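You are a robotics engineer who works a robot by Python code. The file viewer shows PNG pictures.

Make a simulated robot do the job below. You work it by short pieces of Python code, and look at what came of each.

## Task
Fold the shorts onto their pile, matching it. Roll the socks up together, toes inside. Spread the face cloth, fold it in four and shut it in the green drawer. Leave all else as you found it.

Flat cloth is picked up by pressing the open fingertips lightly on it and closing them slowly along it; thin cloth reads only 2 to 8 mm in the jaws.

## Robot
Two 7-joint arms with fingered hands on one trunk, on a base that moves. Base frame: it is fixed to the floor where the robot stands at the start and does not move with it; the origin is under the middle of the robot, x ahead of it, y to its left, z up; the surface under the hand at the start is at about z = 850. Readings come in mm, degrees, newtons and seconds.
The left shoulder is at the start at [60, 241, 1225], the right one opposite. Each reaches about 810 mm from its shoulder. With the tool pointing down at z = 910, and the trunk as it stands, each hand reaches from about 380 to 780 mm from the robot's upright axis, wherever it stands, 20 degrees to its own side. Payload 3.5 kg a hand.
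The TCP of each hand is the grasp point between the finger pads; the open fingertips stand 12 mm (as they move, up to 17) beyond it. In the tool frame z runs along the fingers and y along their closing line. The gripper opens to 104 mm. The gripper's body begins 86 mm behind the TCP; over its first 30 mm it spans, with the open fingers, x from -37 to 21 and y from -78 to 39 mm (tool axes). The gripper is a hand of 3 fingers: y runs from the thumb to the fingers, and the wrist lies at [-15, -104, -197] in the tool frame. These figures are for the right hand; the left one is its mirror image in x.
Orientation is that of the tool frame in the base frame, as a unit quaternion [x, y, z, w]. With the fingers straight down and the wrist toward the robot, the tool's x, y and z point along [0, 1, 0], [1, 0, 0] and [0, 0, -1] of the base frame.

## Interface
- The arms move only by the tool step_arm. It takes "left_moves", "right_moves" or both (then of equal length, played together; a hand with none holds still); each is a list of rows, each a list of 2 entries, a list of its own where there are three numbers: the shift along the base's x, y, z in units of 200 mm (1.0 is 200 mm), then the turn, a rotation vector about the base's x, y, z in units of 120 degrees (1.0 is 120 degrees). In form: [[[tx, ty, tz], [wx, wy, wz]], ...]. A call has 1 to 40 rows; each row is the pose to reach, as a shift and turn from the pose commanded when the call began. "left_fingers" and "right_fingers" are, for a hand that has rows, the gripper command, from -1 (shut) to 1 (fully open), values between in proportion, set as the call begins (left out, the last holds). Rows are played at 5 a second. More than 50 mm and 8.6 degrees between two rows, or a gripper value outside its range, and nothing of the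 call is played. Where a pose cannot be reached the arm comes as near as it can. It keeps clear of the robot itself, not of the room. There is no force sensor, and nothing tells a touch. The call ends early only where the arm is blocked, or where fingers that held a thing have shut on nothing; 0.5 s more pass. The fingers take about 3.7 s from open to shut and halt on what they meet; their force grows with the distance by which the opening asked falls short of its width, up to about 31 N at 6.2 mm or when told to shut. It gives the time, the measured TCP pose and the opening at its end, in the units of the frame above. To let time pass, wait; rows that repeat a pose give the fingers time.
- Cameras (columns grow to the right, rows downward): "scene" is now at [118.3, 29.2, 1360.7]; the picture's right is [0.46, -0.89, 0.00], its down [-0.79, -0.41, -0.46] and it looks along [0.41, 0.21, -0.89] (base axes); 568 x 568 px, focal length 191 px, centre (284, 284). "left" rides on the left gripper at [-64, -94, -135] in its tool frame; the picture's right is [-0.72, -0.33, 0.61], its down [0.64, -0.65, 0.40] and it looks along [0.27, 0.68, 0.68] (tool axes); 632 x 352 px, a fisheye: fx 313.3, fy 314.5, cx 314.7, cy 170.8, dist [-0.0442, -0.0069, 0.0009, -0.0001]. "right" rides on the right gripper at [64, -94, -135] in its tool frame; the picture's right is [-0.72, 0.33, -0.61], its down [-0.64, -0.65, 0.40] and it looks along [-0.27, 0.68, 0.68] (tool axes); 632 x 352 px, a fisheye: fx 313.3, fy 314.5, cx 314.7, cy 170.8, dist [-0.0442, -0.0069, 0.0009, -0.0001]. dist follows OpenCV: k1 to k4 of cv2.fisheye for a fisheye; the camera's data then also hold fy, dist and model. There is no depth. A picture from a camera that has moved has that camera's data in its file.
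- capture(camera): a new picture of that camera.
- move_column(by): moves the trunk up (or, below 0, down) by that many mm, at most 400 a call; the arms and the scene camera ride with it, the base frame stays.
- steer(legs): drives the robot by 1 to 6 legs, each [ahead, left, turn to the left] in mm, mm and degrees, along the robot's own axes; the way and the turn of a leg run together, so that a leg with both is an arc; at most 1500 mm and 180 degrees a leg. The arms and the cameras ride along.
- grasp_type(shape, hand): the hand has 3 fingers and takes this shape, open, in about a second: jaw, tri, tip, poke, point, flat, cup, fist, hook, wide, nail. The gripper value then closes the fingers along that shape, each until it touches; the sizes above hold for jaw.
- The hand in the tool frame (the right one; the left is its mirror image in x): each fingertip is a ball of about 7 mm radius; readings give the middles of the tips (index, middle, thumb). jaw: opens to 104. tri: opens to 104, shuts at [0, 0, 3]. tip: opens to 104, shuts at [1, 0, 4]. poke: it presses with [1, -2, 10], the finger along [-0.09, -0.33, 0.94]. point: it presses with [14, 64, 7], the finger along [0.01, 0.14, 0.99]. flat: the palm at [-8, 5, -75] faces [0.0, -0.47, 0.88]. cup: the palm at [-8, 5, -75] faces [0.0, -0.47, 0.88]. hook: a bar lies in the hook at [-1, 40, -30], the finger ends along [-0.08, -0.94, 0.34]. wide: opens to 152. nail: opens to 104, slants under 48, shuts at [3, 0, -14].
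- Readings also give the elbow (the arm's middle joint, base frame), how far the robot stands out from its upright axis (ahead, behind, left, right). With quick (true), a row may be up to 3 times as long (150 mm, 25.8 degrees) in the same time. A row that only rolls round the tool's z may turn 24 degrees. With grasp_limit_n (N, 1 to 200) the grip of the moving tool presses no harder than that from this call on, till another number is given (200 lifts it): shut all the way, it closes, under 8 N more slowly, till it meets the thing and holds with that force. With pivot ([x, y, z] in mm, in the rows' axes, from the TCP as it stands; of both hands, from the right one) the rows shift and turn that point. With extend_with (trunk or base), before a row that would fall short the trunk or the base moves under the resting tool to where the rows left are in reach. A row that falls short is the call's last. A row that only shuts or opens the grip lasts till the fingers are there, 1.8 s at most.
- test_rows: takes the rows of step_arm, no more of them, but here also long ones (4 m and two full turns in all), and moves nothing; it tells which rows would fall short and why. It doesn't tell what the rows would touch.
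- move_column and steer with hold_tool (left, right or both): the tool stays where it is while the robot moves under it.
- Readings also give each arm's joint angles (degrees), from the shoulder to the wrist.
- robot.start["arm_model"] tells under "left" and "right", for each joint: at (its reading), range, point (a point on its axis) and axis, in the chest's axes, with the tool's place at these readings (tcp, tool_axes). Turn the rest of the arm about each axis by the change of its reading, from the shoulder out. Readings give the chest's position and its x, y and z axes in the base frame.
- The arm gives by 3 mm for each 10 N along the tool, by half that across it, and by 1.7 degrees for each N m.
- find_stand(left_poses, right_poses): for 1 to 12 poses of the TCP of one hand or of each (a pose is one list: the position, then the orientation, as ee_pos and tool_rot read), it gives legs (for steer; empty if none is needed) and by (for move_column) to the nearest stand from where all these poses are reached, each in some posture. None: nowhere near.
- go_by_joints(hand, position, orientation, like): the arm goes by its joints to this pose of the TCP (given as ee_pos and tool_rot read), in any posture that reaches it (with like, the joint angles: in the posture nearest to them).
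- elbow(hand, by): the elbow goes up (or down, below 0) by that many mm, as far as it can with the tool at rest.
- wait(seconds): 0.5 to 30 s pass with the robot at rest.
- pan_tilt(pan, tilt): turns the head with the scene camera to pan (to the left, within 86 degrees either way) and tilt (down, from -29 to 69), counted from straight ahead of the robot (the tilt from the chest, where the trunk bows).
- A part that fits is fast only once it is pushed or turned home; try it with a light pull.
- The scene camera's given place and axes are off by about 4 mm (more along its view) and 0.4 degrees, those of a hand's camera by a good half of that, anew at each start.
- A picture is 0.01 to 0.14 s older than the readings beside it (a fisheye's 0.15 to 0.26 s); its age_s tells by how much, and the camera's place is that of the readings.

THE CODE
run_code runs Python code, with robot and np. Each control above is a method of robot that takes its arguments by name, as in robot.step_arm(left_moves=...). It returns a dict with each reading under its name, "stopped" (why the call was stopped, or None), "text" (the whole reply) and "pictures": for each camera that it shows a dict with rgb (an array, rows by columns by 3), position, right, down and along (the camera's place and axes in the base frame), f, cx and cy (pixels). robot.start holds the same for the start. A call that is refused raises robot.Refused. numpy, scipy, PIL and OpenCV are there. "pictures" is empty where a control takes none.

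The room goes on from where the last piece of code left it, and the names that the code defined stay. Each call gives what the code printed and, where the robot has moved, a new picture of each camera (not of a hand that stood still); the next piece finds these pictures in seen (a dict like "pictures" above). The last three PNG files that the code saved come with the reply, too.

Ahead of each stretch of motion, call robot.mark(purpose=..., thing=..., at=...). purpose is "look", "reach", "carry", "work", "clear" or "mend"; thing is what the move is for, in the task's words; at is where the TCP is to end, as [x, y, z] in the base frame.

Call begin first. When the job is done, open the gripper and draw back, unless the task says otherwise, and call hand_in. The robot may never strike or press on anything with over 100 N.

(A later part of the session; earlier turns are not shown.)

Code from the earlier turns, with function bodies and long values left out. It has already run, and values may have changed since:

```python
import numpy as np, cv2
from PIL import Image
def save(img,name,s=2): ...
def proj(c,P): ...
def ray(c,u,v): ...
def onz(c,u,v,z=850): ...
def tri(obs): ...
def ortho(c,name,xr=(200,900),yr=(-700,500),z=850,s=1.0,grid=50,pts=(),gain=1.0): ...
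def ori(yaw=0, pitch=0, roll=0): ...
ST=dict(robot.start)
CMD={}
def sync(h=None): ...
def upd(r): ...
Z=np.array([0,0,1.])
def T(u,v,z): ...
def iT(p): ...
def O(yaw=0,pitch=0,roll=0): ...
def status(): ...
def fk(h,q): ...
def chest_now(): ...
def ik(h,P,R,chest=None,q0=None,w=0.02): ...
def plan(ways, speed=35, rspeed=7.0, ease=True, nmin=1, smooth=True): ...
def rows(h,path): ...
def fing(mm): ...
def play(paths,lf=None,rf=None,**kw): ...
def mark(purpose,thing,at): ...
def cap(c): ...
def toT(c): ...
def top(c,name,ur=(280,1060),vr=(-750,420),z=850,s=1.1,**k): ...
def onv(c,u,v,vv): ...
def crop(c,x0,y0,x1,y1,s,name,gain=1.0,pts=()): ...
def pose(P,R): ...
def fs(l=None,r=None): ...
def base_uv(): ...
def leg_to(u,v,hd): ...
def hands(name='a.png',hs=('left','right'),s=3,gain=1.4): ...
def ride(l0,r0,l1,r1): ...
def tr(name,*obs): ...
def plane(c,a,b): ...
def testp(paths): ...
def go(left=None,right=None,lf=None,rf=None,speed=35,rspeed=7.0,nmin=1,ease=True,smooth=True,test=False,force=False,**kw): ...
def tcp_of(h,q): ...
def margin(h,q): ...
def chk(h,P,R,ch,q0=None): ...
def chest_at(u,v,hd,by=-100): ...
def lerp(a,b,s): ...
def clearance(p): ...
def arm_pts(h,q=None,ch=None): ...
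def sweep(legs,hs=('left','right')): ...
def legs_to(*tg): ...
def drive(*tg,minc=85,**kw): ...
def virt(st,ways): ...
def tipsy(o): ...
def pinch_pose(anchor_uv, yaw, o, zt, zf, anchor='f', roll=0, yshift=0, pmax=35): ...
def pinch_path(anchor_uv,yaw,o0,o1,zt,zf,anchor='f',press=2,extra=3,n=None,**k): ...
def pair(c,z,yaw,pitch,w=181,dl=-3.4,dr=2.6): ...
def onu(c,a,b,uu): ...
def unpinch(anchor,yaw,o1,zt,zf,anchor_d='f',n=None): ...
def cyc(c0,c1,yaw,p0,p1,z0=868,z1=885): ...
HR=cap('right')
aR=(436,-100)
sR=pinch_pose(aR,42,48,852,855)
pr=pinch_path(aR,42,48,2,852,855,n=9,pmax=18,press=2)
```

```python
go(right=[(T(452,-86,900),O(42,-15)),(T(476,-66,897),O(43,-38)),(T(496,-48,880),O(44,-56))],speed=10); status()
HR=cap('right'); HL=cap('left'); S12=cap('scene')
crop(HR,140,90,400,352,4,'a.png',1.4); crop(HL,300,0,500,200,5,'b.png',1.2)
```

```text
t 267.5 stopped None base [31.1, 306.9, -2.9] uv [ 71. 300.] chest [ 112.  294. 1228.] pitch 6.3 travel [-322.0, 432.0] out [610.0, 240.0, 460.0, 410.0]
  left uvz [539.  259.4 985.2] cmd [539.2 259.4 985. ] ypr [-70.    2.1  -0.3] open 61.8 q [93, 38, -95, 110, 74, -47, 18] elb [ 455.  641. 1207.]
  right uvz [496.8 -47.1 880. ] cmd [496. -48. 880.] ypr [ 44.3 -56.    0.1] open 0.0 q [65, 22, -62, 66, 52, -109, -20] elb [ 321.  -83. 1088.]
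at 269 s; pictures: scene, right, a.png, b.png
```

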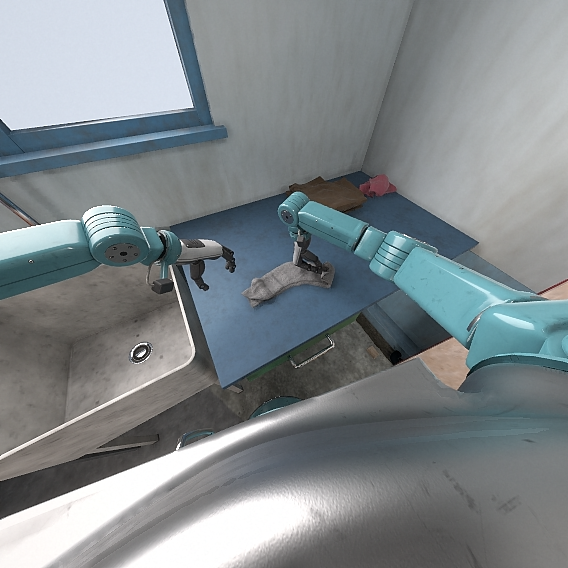

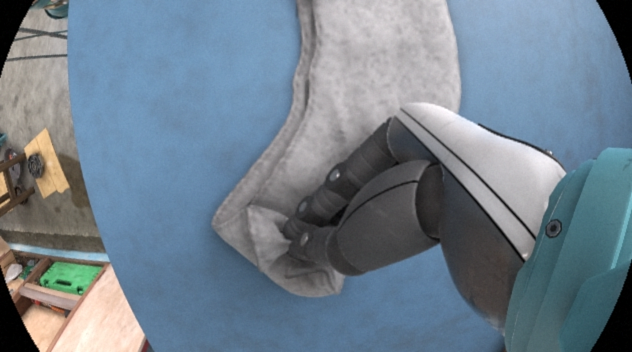

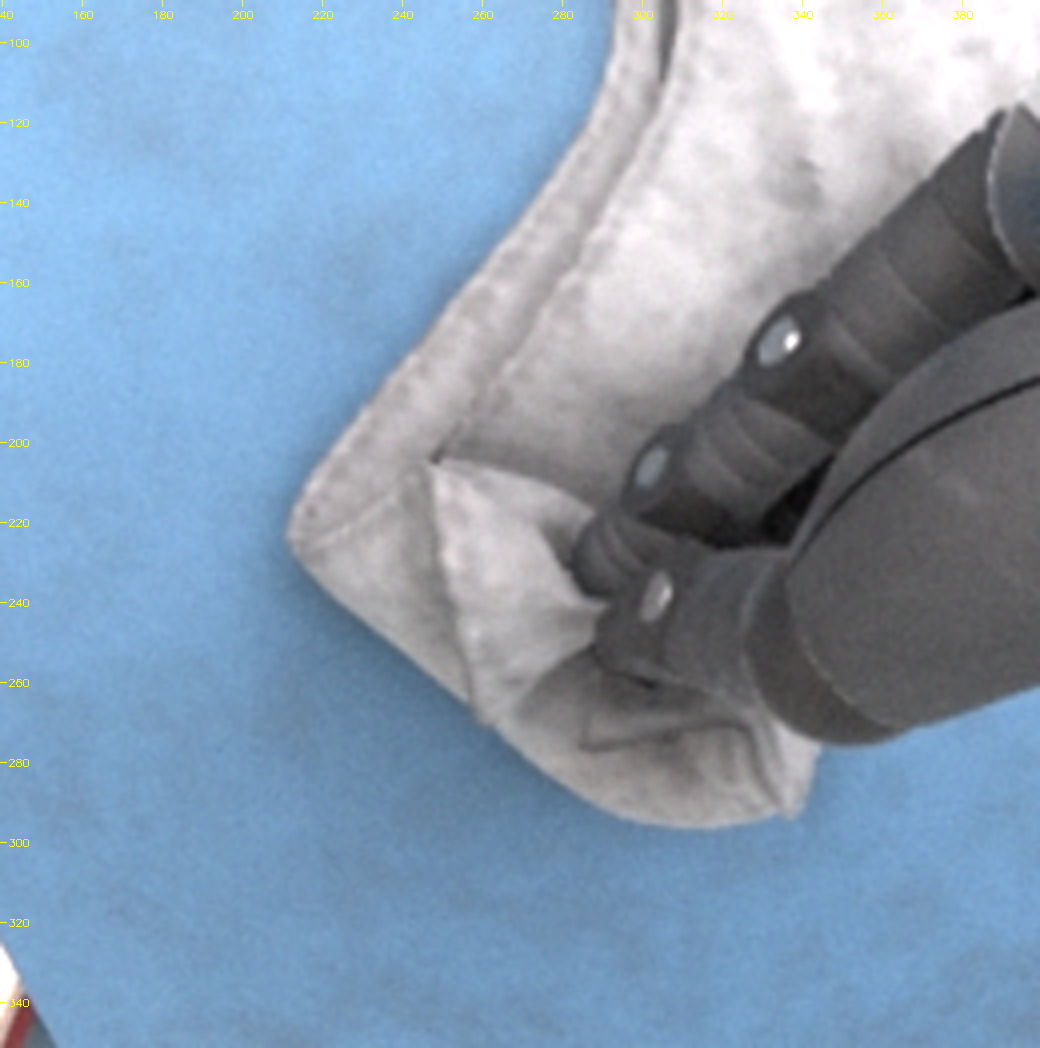

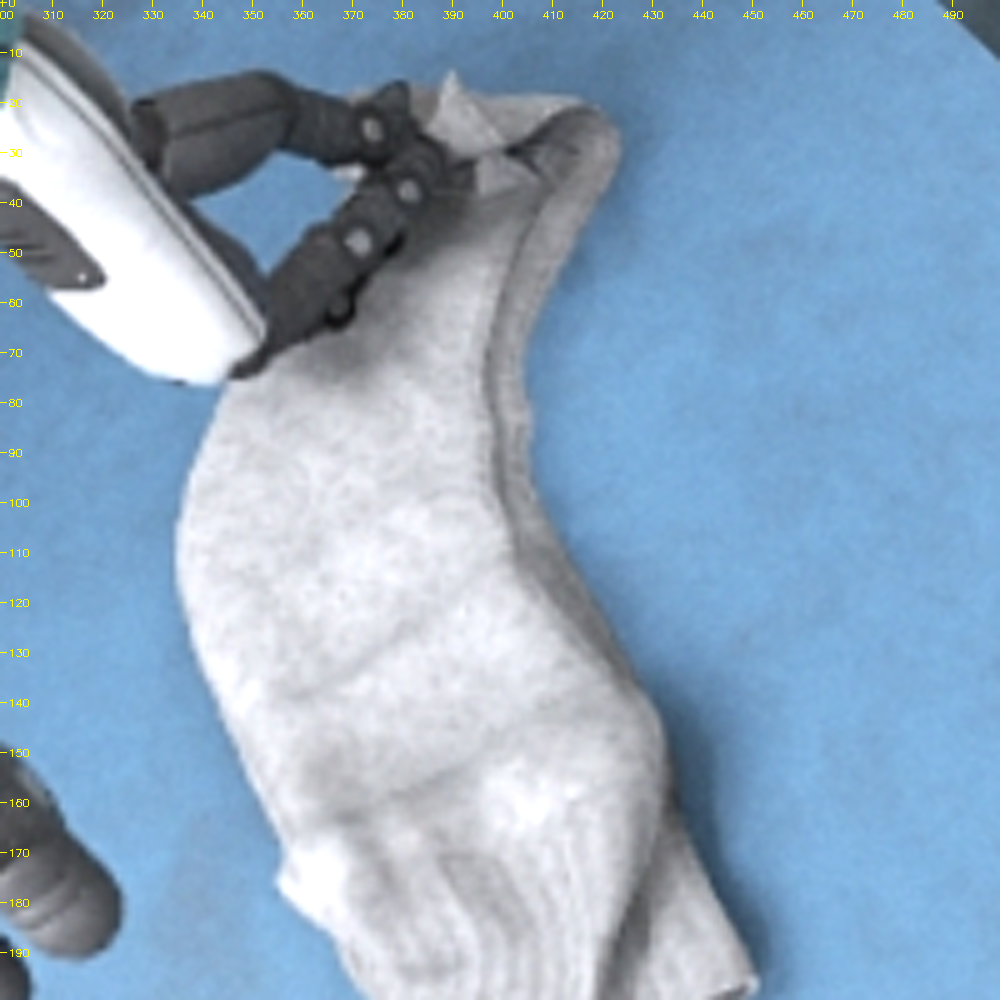

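```python
def fwd(yaw): a=np.radians(yaw); return T(np.cos(a),np.sin(a),0)
P0=CMD['right'][0]
go(right=[(P0+10*Z-6*fwd(44),O(44,-52))],rf=26,nmin=5)
go(right=[(P0+16*Z+14*fwd(44),O(44,-48)),(P0+50*Z+5*fwd(44),O(44,-20)),(T(470,-72,920),O(44,10))],rf=66,speed=[10,14,14]); status()
HR=cap('right'); HL=cap('left'); S12=cap('scene')
def views(ur=(380,620),vr=(-160,80),z=865):
    global HR,HL,S12
    HR=cap('right'); HL=cap('left'); S12=cap('scene')
    top(HR,'b.png',ur=ur,vr=vr,s=3,z=z,gain=1.3,grid=20); top(S12,'c.png',ur=ur,vr=vr,s=3,z=z,gain=1.3,grid=20)
    a=np.array(Image.open('b.png')); b=np.array(Image.open('c.png')); Image.fromarray(np.hstack([a,b])).save('a.png'); import os; os.remove('b.png'); os.remove('c.png')
views()
```

```text
t 276.1 stopped None base [31.1, 306.9, -2.9] uv [ 71. 300.] chest [ 112.  294. 1227.] pitch 6.4 travel [-322.0, 432.0] out [520.0, 240.0, 460.0, 580.0]
  left uvz [539.2 259.5 985. ] cmd [539.2 259.4 985. ] ypr [-70.    2.1  -0.3] open 61.8 q [93, 38, -95, 110, 74, -47, 18] elb [ 455.  641. 1207.]
  right uvz [470.9 -71.6 920.3] cmd [470. -72. 920.] ypr [44.3  9.9 -0.2] open 64.0 q [23, 64, -23, 106, 92, -53, -39] elb [ 106. -219. 1095.]
at 276 s; pictures: scene, right, a.png
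```

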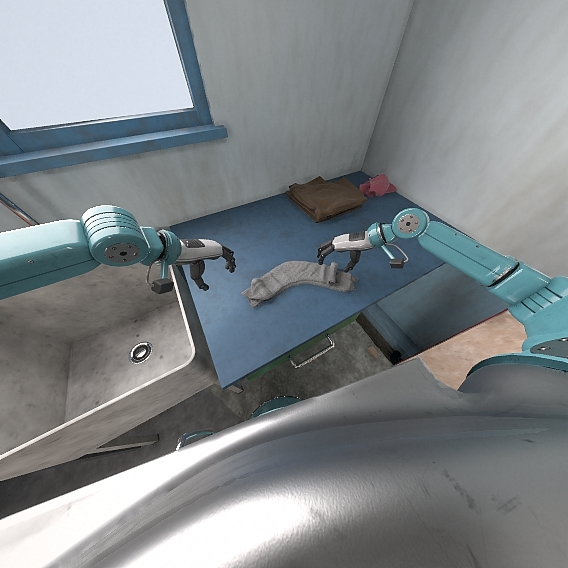

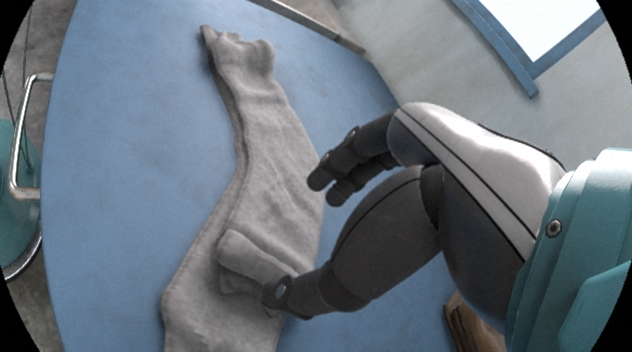

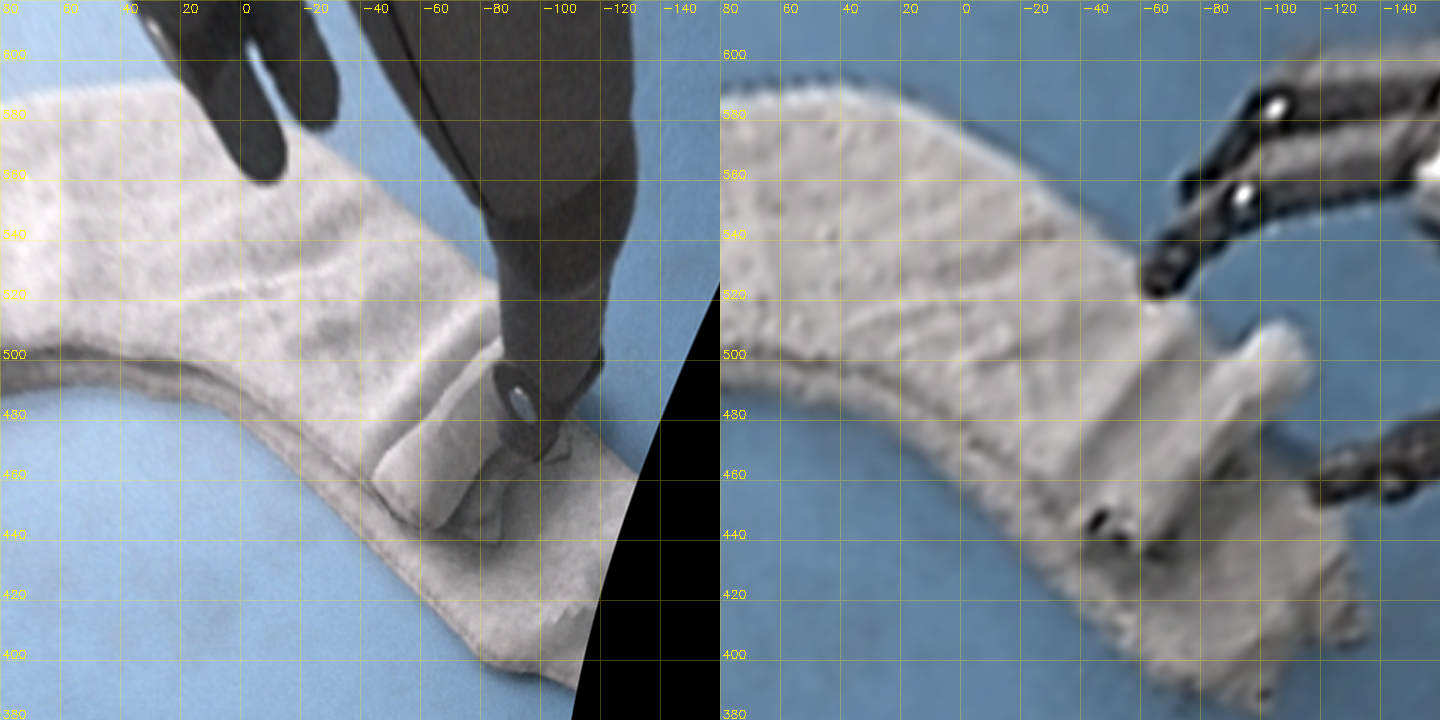

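```python
mark("mend","socks",T(470,-72,885))
upd(robot.grasp_type(shape='point',hand='left')); sync(); print(ST['left_fingertips'],ST['left_opening'])
TIP=np.array([-14,64,7.])
def lpoint(uv,z,yaw=-50,pitch=28,back=0,up=0):
    R=O(yaw,pitch); return T(*uv,z+up)-R.apply(TIP)-back*fwd(yaw),R
w=[lpoint((470,-60),885,back=130,up=70),lpoint((470,-60),885,back=80,up=40)]
go(left=w,test=True); print([iT(x[0]).round() for x in w])
crop(S12,280,230,400,320,8,'a.png',1.4)
```

```text
[[-14.0, 63.9, -1.0], [10.1, -8.0, -51.0], [-18.2, 32.9, -26.1]] 0.0
11 rows; left hand would fall short: row 5, 6, 7, 8, 9, 10, 11 (row 5: the arm would meet the robot's body; short by 28.0 mm and 4.0 degrees; another posture of the arm reaches the last pose; with extend_with the robot looks for a place from which the rows are in reach)
[array([359.,  94., 931.]), array([391.,  56., 901.])]
at 278 s; pictures: scene, left, a.png
```

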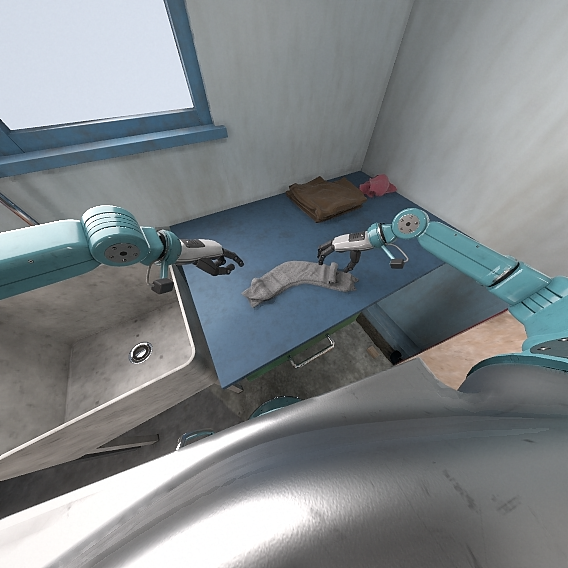

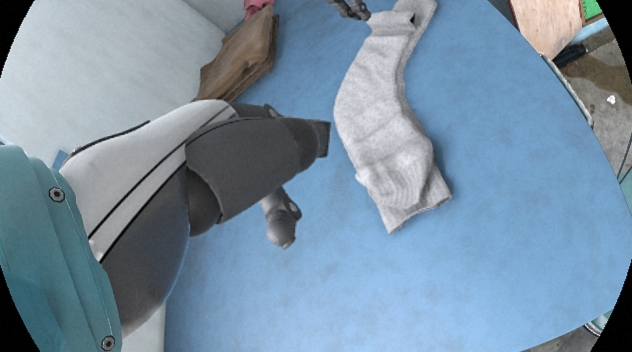

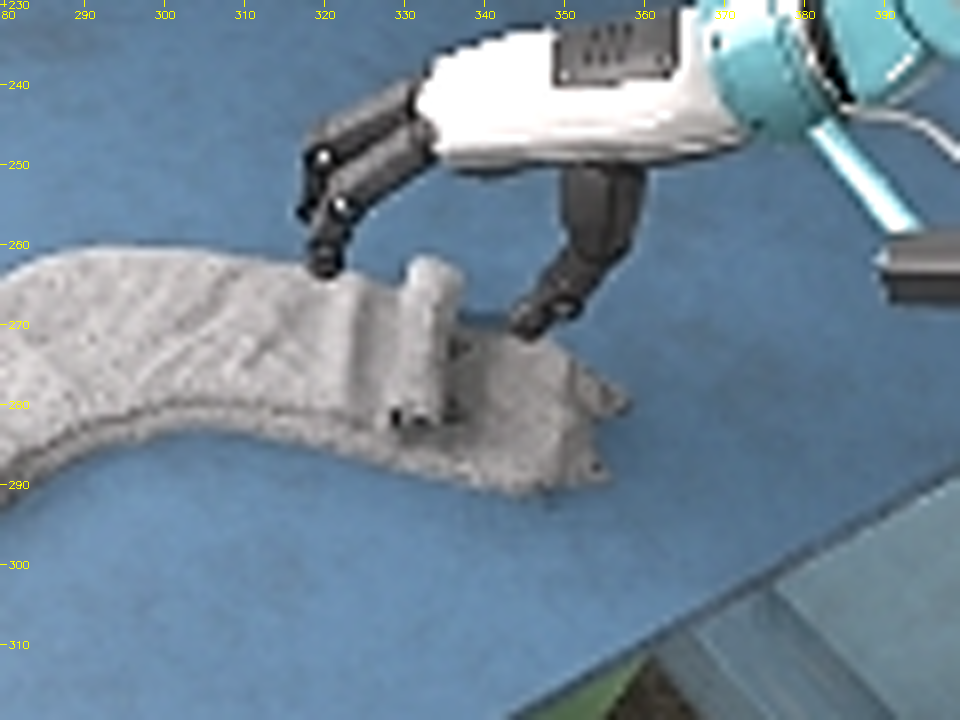

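```python
status()
import inspect
```

```text
t 277.7 stopped None base [31.1, 306.9, -2.9] uv [ 71. 300.] chest [ 112.  294. 1227.] pitch 6.4 travel [-322.0, 432.0] out [510.0, 240.0, 460.0, 580.0]
  left uvz [539.  259.5 985.1] cmd [539.  259.5 985.1] ypr [-70.    2.1  -0.3] open 0.0 q [93, 38, -95, 110, 74, -47, 18] elb [ 456.  641. 1207.]
  right uvz [470.6 -71.5 920.2] cmd [470.6 -71.5 920.2] ypr [44.3  9.8 -0.3] open 64.0 q [23, 64, -23, 106, 92, -54, -39] elb [ 106. -219. 1095.]
at 278 s; pictures: none, as the robot has not moved
```

```python
S=cap('scene'); Image.fromarray(cv2.resize(S['rgb'],None,fx=2,fy=2,interpolation=cv2.INTER_CUBIC)).save('s.png')
top(S,'t.png',ur=(320,700),vr=(-220,300),s=2.2,z=858,gain=1.3,grid=20)
hands('h.png')
```

```text
at 278 s; pictures: s.png, t.png, h.png
```

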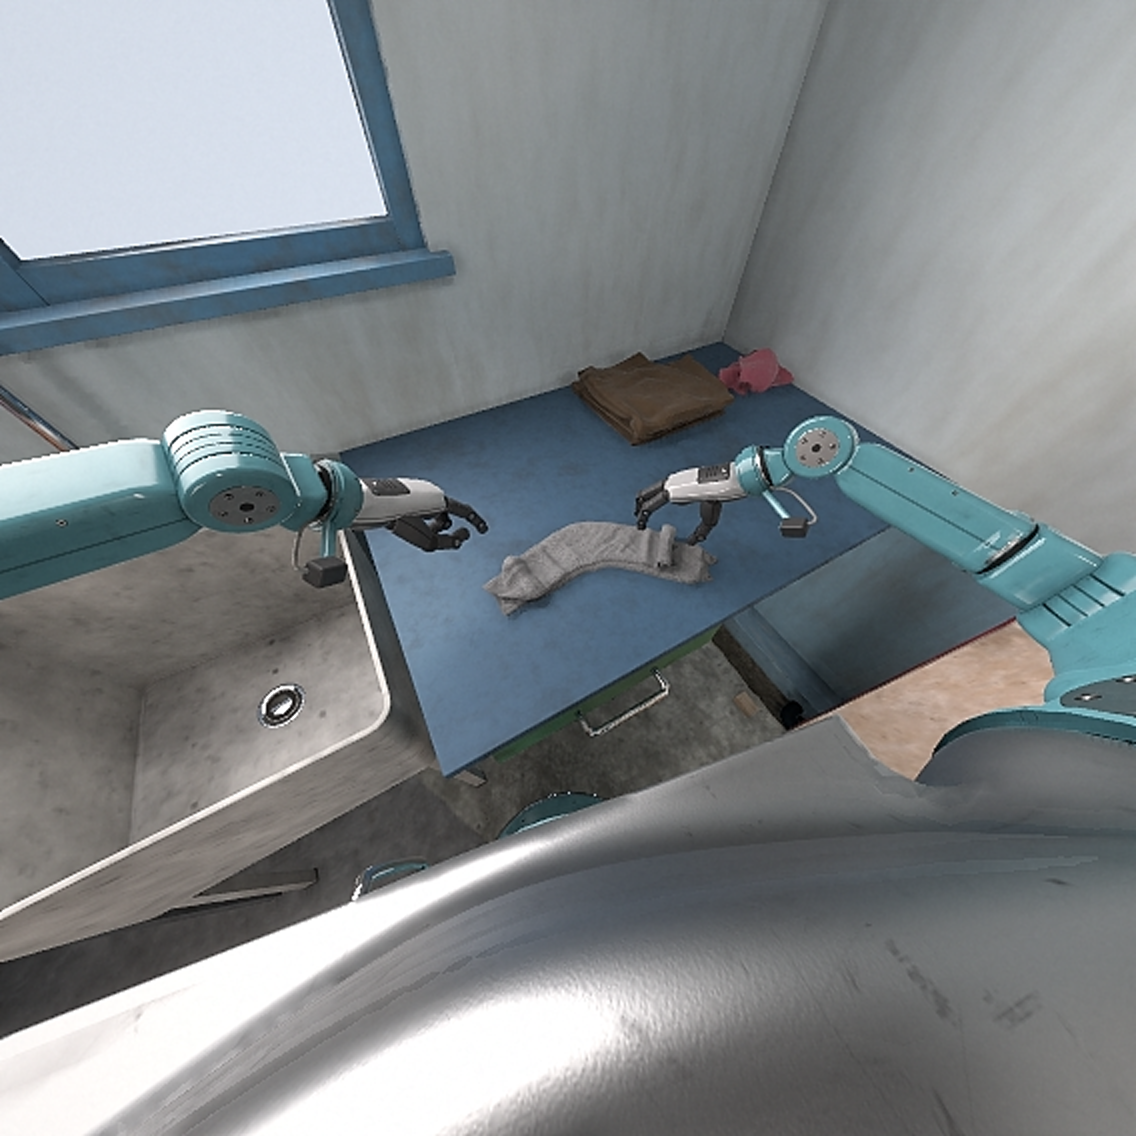

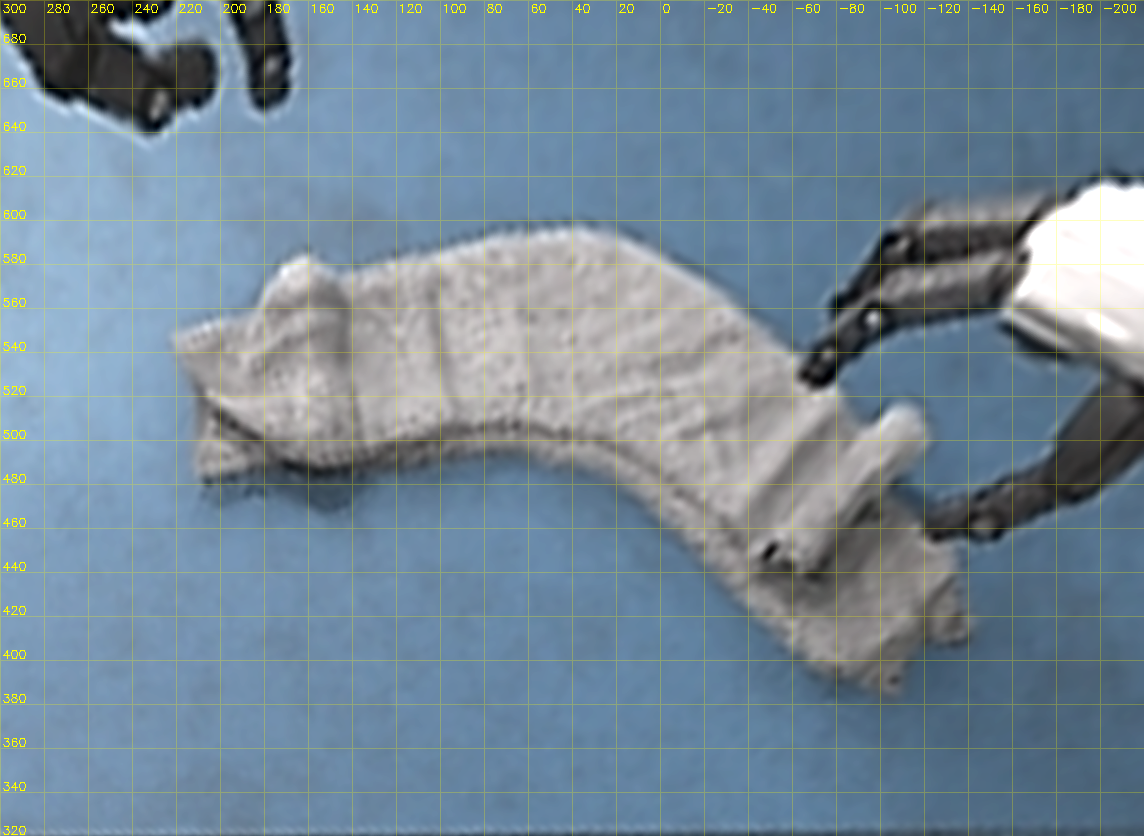

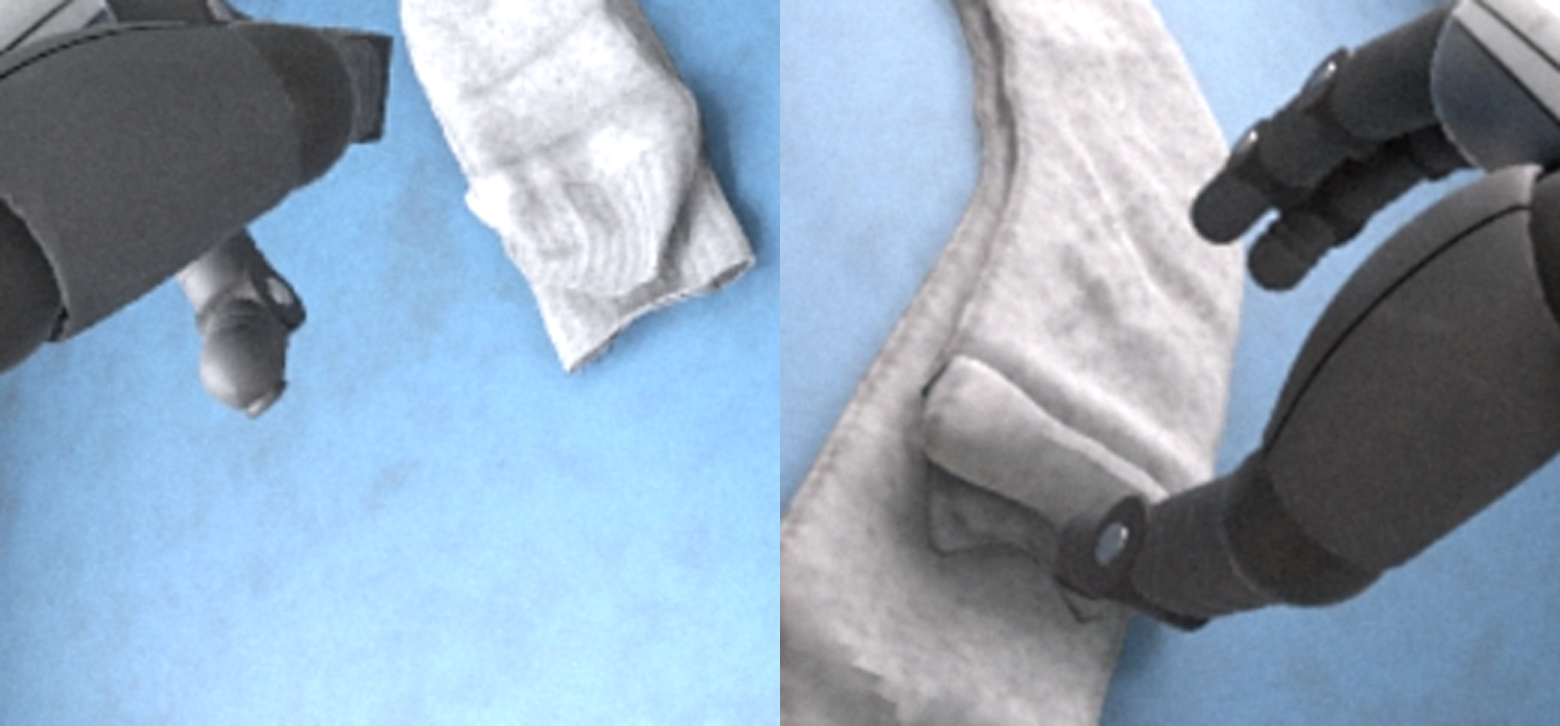

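```python
for h in ('left','right'):
    print(h,[j['range'] for j in robot.start['arm_model'][h]['joints']] if 'joints' in robot.start['arm_model'][h] else robot.start['arm_model'][h].keys())
for uv in [(456,-52),(492,-5),(520,50)]:
  for yaw in (-40,-55,-70,-85,-130):
    for p in (28,15):
        hov=lpoint(uv,868,yaw,p,back=45,up=35); hold=lpoint(uv,868,yaw,p)
        print(uv,yaw,p,end=' : '); go(left=[hov,hold],test=True)
```

```text
left dict_keys(['at', 'range', 'point', 'axis', 'slides', 'tcp', 'tool_axes'])
right dict_keys(['at', 'range', 'point', 'axis', 'slides', 'tcp', 'tool_axes'])
(456, -52) -40 28 : 12 rows; every row is in reach
(456, -52) -40 15 : 12 rows; every row is in reach
(456, -52) -55 28 : 11 rows; every row is in reach
(456, -52) -55 15 : 11 rows; every row is in reach
(456, -52) -70 28 : 11 rows; every row is in reach
(456, -52) -70 15 : 11 rows; every row is in reach
(456, -52) -85 28 : 10 rows; every row is in reach
(456, -52) -85 15 : 10 rows; every row is in reach
(456, -52) -130 28 : 13 rows; left hand would fall short: row 9, 10, 11, 12, 13 (row 9: the arm is stretched; short by 18.0 mm and 4.0 degrees; the last pose is in reach with the trunk moved by -250.0 mm; with extend_with the robot looks for a place from which the rows are in reach)
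(456, -52) -130 15 : 12 rows; left hand would fall short: row 8, 9, 10, 11, 12 (row 8: the arm is stretched; short by 4.0 mm and 1.0 degrees; the last pose is in reach with the trunk moved by -300.0 mm; with extend_with the robot looks for a place from which the rows are in reach)
(492, -5) -40 28 : 10 rows; every row is in reach
(492, -5) -40 15 : 10 rows; every row is in reach
(492, -5) -55 28 : 10 rows; every row is in reach
(492, -5) -55 15 : 9 rows; every row is in reach
(492, -5) -70 28 : 9 rows; every row is in reach
(492, -5) -70 15 : 9 rows; every row is in reach
(492, -5) -85 28 : 9 rows; every row is in reach
(492, -5) -85 15 : 8 rows; every row is in reach
(492, -5) -130 28 : 13 rows; left hand would fall short: row 9, 10, 11, 12, 13 (row 9: the arm is stretched; short by 21.0 mm and 5.0 degrees; the last pose is in reach with the trunk moved by -250.0 mm; with extend_with the robot looks for a place from which the rows are in reach)
(492, -5) -130 15 : 12 rows; left hand would fall short: row 8, 9, 10, 11, 12 (row 8: the arm is stretched; short by 6.0 mm and 2.0 degrees; the last pose is in reach with the trunk moved by -250.0 mm; with extend_with the robot looks for a place from which the rows are in reach)
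(520, 50) -40 28 : 9 rows; every row is in reach
(520, 50) -40 15 : 8 rows; every row is in reach
(520, 50) -55 28 : 8 rows; every row is in reach
(520, 50) -55 15 : 8 rows; every row is in reach
(520, 50) -70 28 : 7 rows; every row is in reach
(520, 50) -70 15 : 7 rows; every row is in reach
(520, 50) -85 28 : 7 rows; every row is in reach
(520, 50) -85 15 : 7 rows; every row is in reach
(520, 50) -130 28 : 13 rows; left hand would fall short: row 9, 10, 11, 12, 13 (row 9: the arm is stretched; short by 22.0 mm and 7.0 degrees; the last pose is in reach with the trunk moved by -250.0 mm; with extend_with the robot looks for a place from which the rows are in reach)
(520, 50) -130 15 : 12 rows; left hand would fall short: row 8, 9, 10, 11, 12 (row 8: the arm is stretched; short by 6.0 mm and 2.0 degrees; the last pose is in reach with the trunk moved by -200.0 mm; with extend_with the robot looks for a place from which the rows are in reach)
at 278 s; pictures: scene
```

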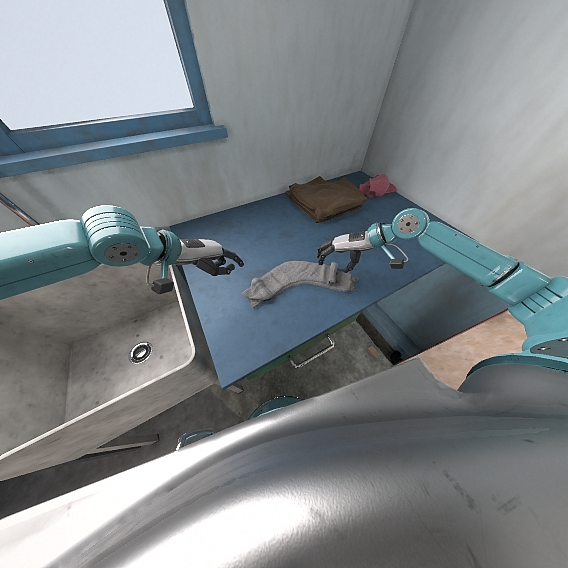

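```python
def hsph(h,pose,o=0,shape='jaw'):
    P,R=pose; yf,yt=tipsy(o); S=[]
    def chain(pts,r):
        for a,b in zip(pts[:-1],pts[1:]):
            for s in np.linspace(0,1,5): S.append((*(np.array(a)*(1-s)+np.array(b)*s),r))
    if shape=='jaw':
        chain([(6,yf,4),(8,yf*.7+25,-32),(12,35,-85)],9); chain([(-11,yf,4),(-13,yf*.7+25,-32),(-16,35,-85)],9); chain([(0,yt,3),(0,yt*.7-18,-35),(0,-42,-90)],10)
    else:
        chain([(14,64,-1),(14,58,-40),(12,35,-85)],9); chain([(-10,-8,-51),(-12,25,-25),(-16,35,-85)],9); chain([(18,33,-26),(10,-20,-40),(0,-42,-90)],10)
    S+= [(-5,10,-100,28),(-5,-25,-105,28),(-8,-10,-130,30),(-10,-45,-150,33),(-15,-104,-197,45),(64,-94,-135,30),(30,-85,-160,15)]
    S=np.array(S,float)
    if h=='left': S[:,0]*=-1
    return P+R.apply(S[:,:3]),S[:,3]
def gap(lp,rp,o=0,ls='point',lo=0):
    a,ra=hsph('left',lp,lo,ls); b,rb=hsph('right',rp,o)
    return (np.linalg.norm(a[:,None]-b[None],axis=2)-ra[:,None]-rb[None]).min()
def c1(s,l=0): return (400+0.719*s-0.695*l,-130+0.695*s+0.719*l)
wrap1=[(T(438,-98,890),O(43,8)),(T(452,-86,900),O(43,-15)),(T(476,-66,897),O(44,-38)),(T(496,-48,880),O(44,-56))]
hold1=lpoint(c1(95,22),868,-50,20); hov1=lpoint(c1(95,22),868,-50,20,back=55,up=35)
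print(c1(95,22),[round(gap(hov1,w)) for w in wrap1],[round(gap(hold1,w)) for w in wrap1[-1:]])
reg=[(T(*c1(138,-8),895),O(44,-48)),(T(*c1(115,-8),905),O(44,-15)),(T(*c1(80,-8),890),O(44,15)),pinch_pose(c1(98,-8),44,48,852,866)]
print([round(gap(hold1,w,o)) for w,o in zip(reg,(20,40,48,48))])
for sp in hsph('left',hold1,0,'point')[0][[0,20,25,30,35,39]]: print(np.round(iT(sp)))
go(left=[hov1],right=[pinch_pose((436,-100),42,48,852+12,855+12)],test=True)
go(left=[hov1]*4+[hold1]*5,right=wrap1+[wrap1[-1]]+reg,test=True)
```

```text
(453.015, -48.15700000000001) [63, 59, 65, 69] [22]
[33, 27, 18, 9]
Traceback (most recent call last):
  File "code88", line 23, in <module>
    for sp in hsph('left',hold1,0,'point')[0][[0,20,25,30,35,39]]: print(np.round(iT(sp)))
              ~~~~~~~~~~~~~~~~~~~~~~~~~~~~~~~^^^^^^^^^^^^^^^^^^^^
IndexError: index 39 is out of bounds for axis 0 with size 37
at 278 s; pictures: none, as the robot has not moved
```

```python
pp=pinch_pose((436,-100),42,48,852,855)
mark('reach','socks (toes)',pp[0])
lmid=lpoint((440,60),935,-58,12)
go(left=[lmid,hov1],right=[(pp[0]+22*Z,pp[1]),pp],rf=48,speed=[35,22])
play({'right':pinch_path((436,-100),42,48,2,852,855,n=9,pmax=18,press=2)},rf=0)
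status(); print(ST['right_fingertips'])
hands('h.png')
```

```text
t 283.1 stopped None base [31.1, 306.9, -2.9] uv [ 71. 300.] chest [ 112.  295. 1228.] pitch 6.3 travel [-322.0, 432.0] out [460.0, 240.0, 300.0, 580.0]
  left uvz [388.2  51.2 887.8] cmd [388.2  50.9 887.7] ypr [-49.9  20.   -0. ] open 0.0 q [61, -2, -99, 103, -1, -73, 77] elb [ 405.  444. 1047.]
  right uvz [ 433.6 -104.   865.9] cmd [ 432.7 -103.   863. ] ypr [42.  14.9 -0. ] open 0.0 q [4, 67, -15, 101, 108, -42, -60] elb [  60. -219. 1098.]
[[6.9, 2.6, 4.2], [-10.3, -1.7, 4.0], [0.2, -9.4, 4.4]]
at 283 s; pictures: scene, right, left, h.png
```

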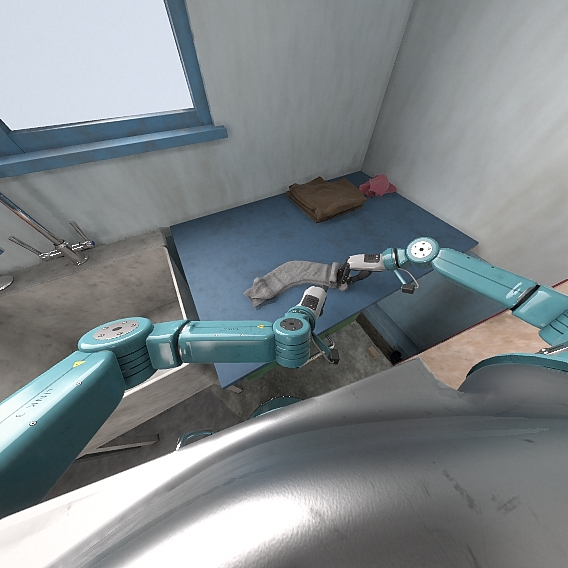

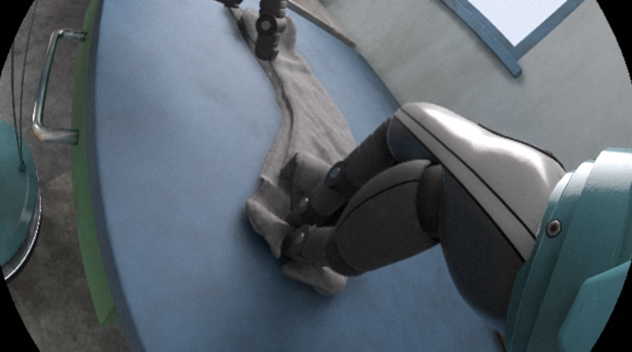

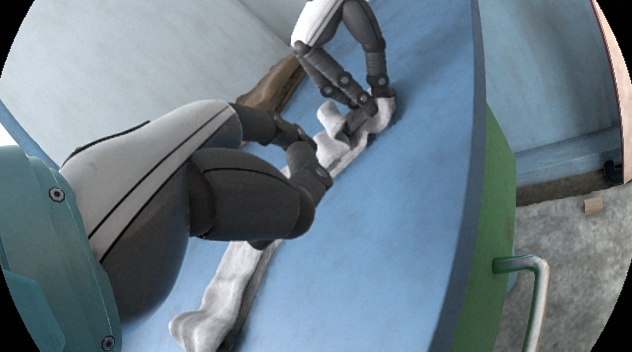

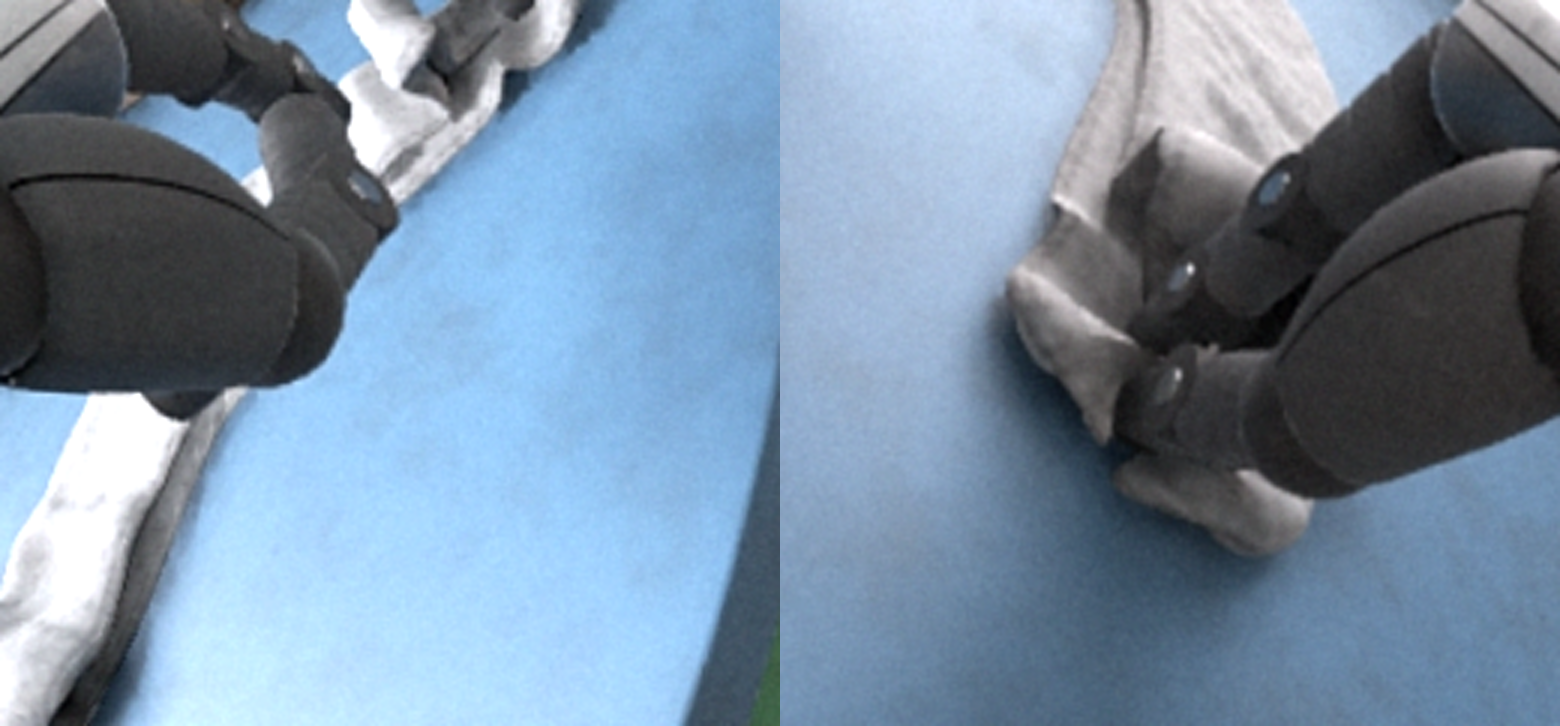

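```python
mark('work','socks (first turn)',wrap1[-1][0])
go(right=wrap1,speed=20,rspeed=6.5)
status(); print(ST['right_fingertips'])
HL=cap('left'); HR=cap('right')
crop(HL,240,30,440,200,5,'l.png',1.2)
crop(HR,170,110,430,352,4,'r.png',1.3)
print(proj(HL,T(*c1(95,22),868)),proj(HR,T(*c1(95,22),868)))
```

```text
t 286.3 stopped None base [31.1, 306.9, -2.9] uv [ 71. 300.] chest [ 112.  295. 1228.] pitch 6.3 travel [-322.0, 432.0] out [610.0, 240.0, 300.0, 410.0]
  left uvz [388.4  51.  887.7] cmd [388.2  50.9 887.7] ypr [-49.9  20.   -0. ] open 0.0 q [61, -2, -99, 103, -1, -73, 77] elb [ 404.  444. 1047.]
  right uvz [496.7 -47.8 880. ] cmd [496. -48. 880.] ypr [ 43.4 -56.   -0.2] open 0.0 q [66, 23, -62, 66, 52, -108, -19] elb [ 321.  -84. 1090.]
[[7.0, 0.9, 3.4], [-10.9, -2.5, 3.1], [1.9, -8.8, 3.5]]
[334.99376213 149.75663487] [232.07573804 227.41054056]
at 286 s; pictures: scene, right, l.png, r.png
```

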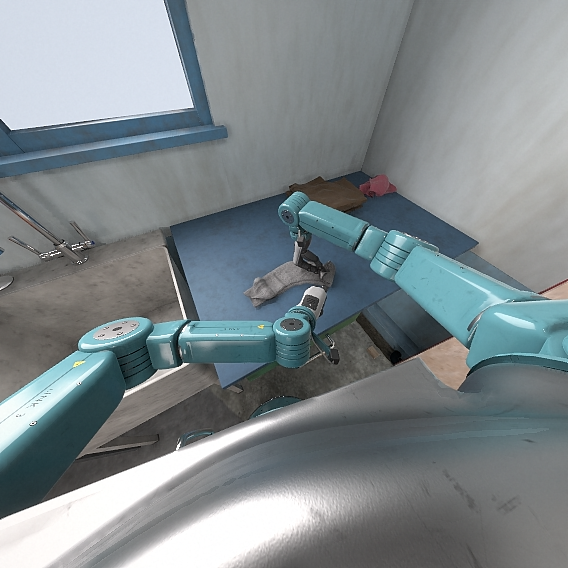

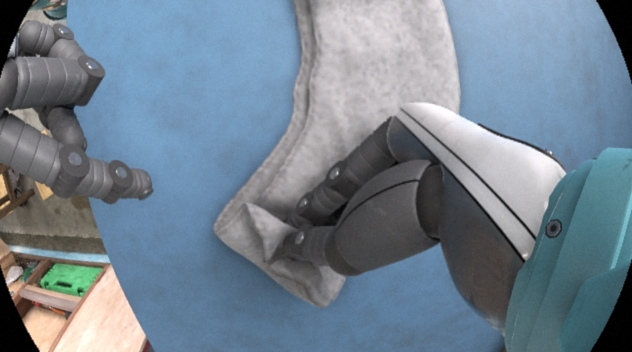

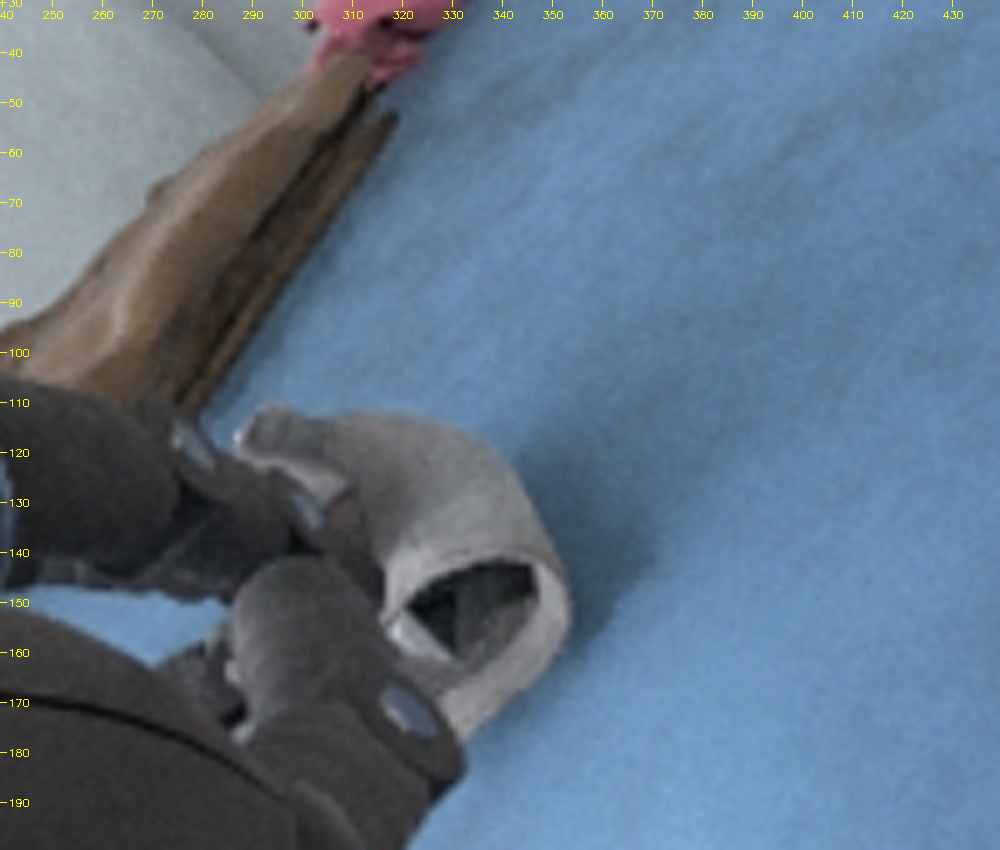

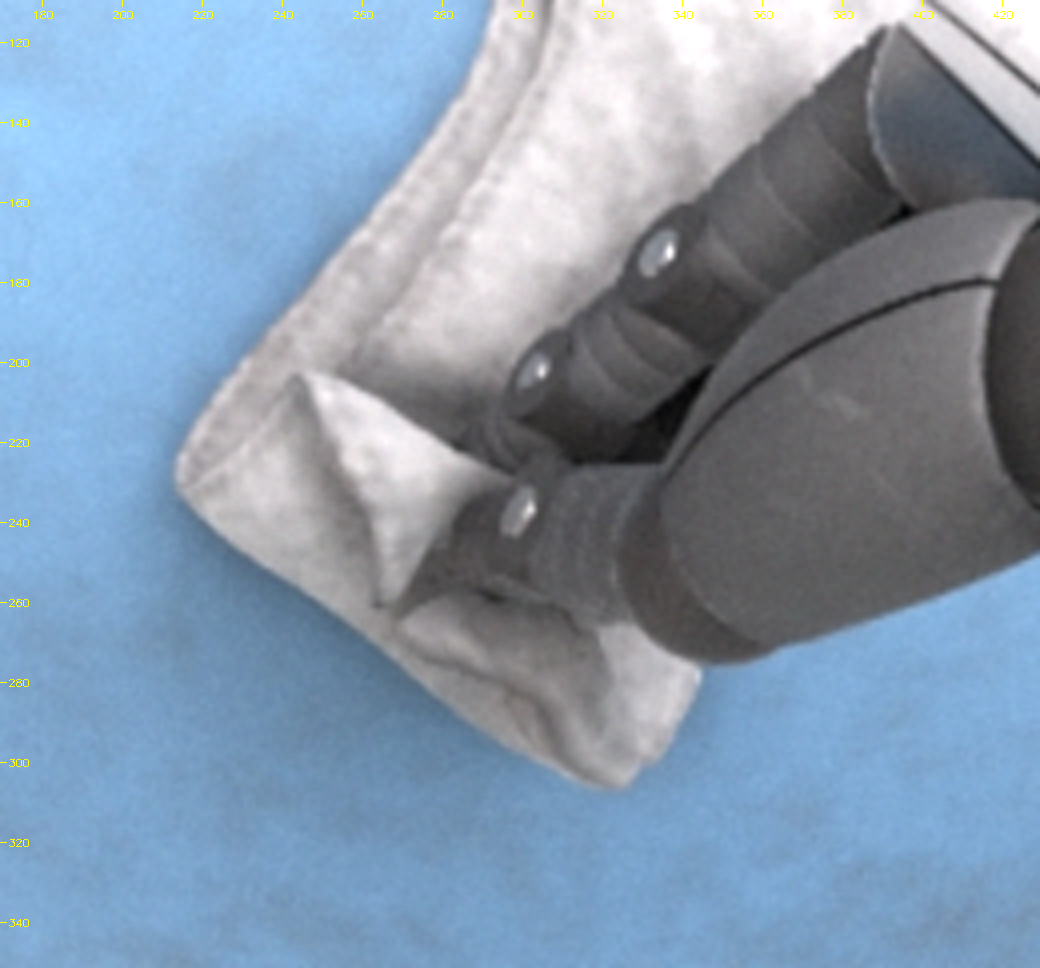

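```python
top(HR,'t.png',ur=(400,600),vr=(-140,60),s=4.5,z=870,gain=1.3,grid=20)
def side(c,name,p0,yaw,lat=0,sr=(-60,100),zr=(835,940),s=7,gain=1.3):
    # picture of camera c on the upright plane through p0 (+lat to the left), along yaw
    f=fwd(yaw); l=fwd(yaw+90); ss=np.arange(sr[0],sr[1],1/s); zz=np.arange(zr[1],zr[0],-1/s)
    G=T(*p0,0)+lat*l+ss[None,:,None]*f+zz[:,None,None]*Z
    px=proj(c,G.reshape(-1,3)).reshape(G.shape[0],G.shape[1],2).astype(np.float32)
    im=np.clip(cv2.remap(c['rgb'],px[...,0],px[...,1],cv2.INTER_CUBIC).astype(float)*gain,0,255).astype(np.uint8).copy()
    for x in range(int(np.ceil(sr[0]/20))*20,sr[1],20):
        X=int((x-sr[0])*s); cv2.line(im,(X,0),(X,im.shape[0]),(255,255,0),1); cv2.putText(im,str(x),(X+2,12),0,0.45,(255,255,0),1)
    for z in range(851,zr[1],20):
        Y=int((zr[1]-z)*s); cv2.line(im,(0,Y),(im.shape[1],Y),(255,255,0),1); cv2.putText(im,str(z),(2,Y-2),0,0.45,(255,255,0),1)
    Image.fromarray(im).save(name)
print(proj(HL,np.array([T(450,-50,860),T(460,-50,860)])))
side(HL,'l.png',c1(0),44,lat=38,sr=(30,190))
```

```text
[[343.78132135 153.09478472]
 [336.44948043 155.51951122]]
at 286 s; pictures: t.png, l.png
```

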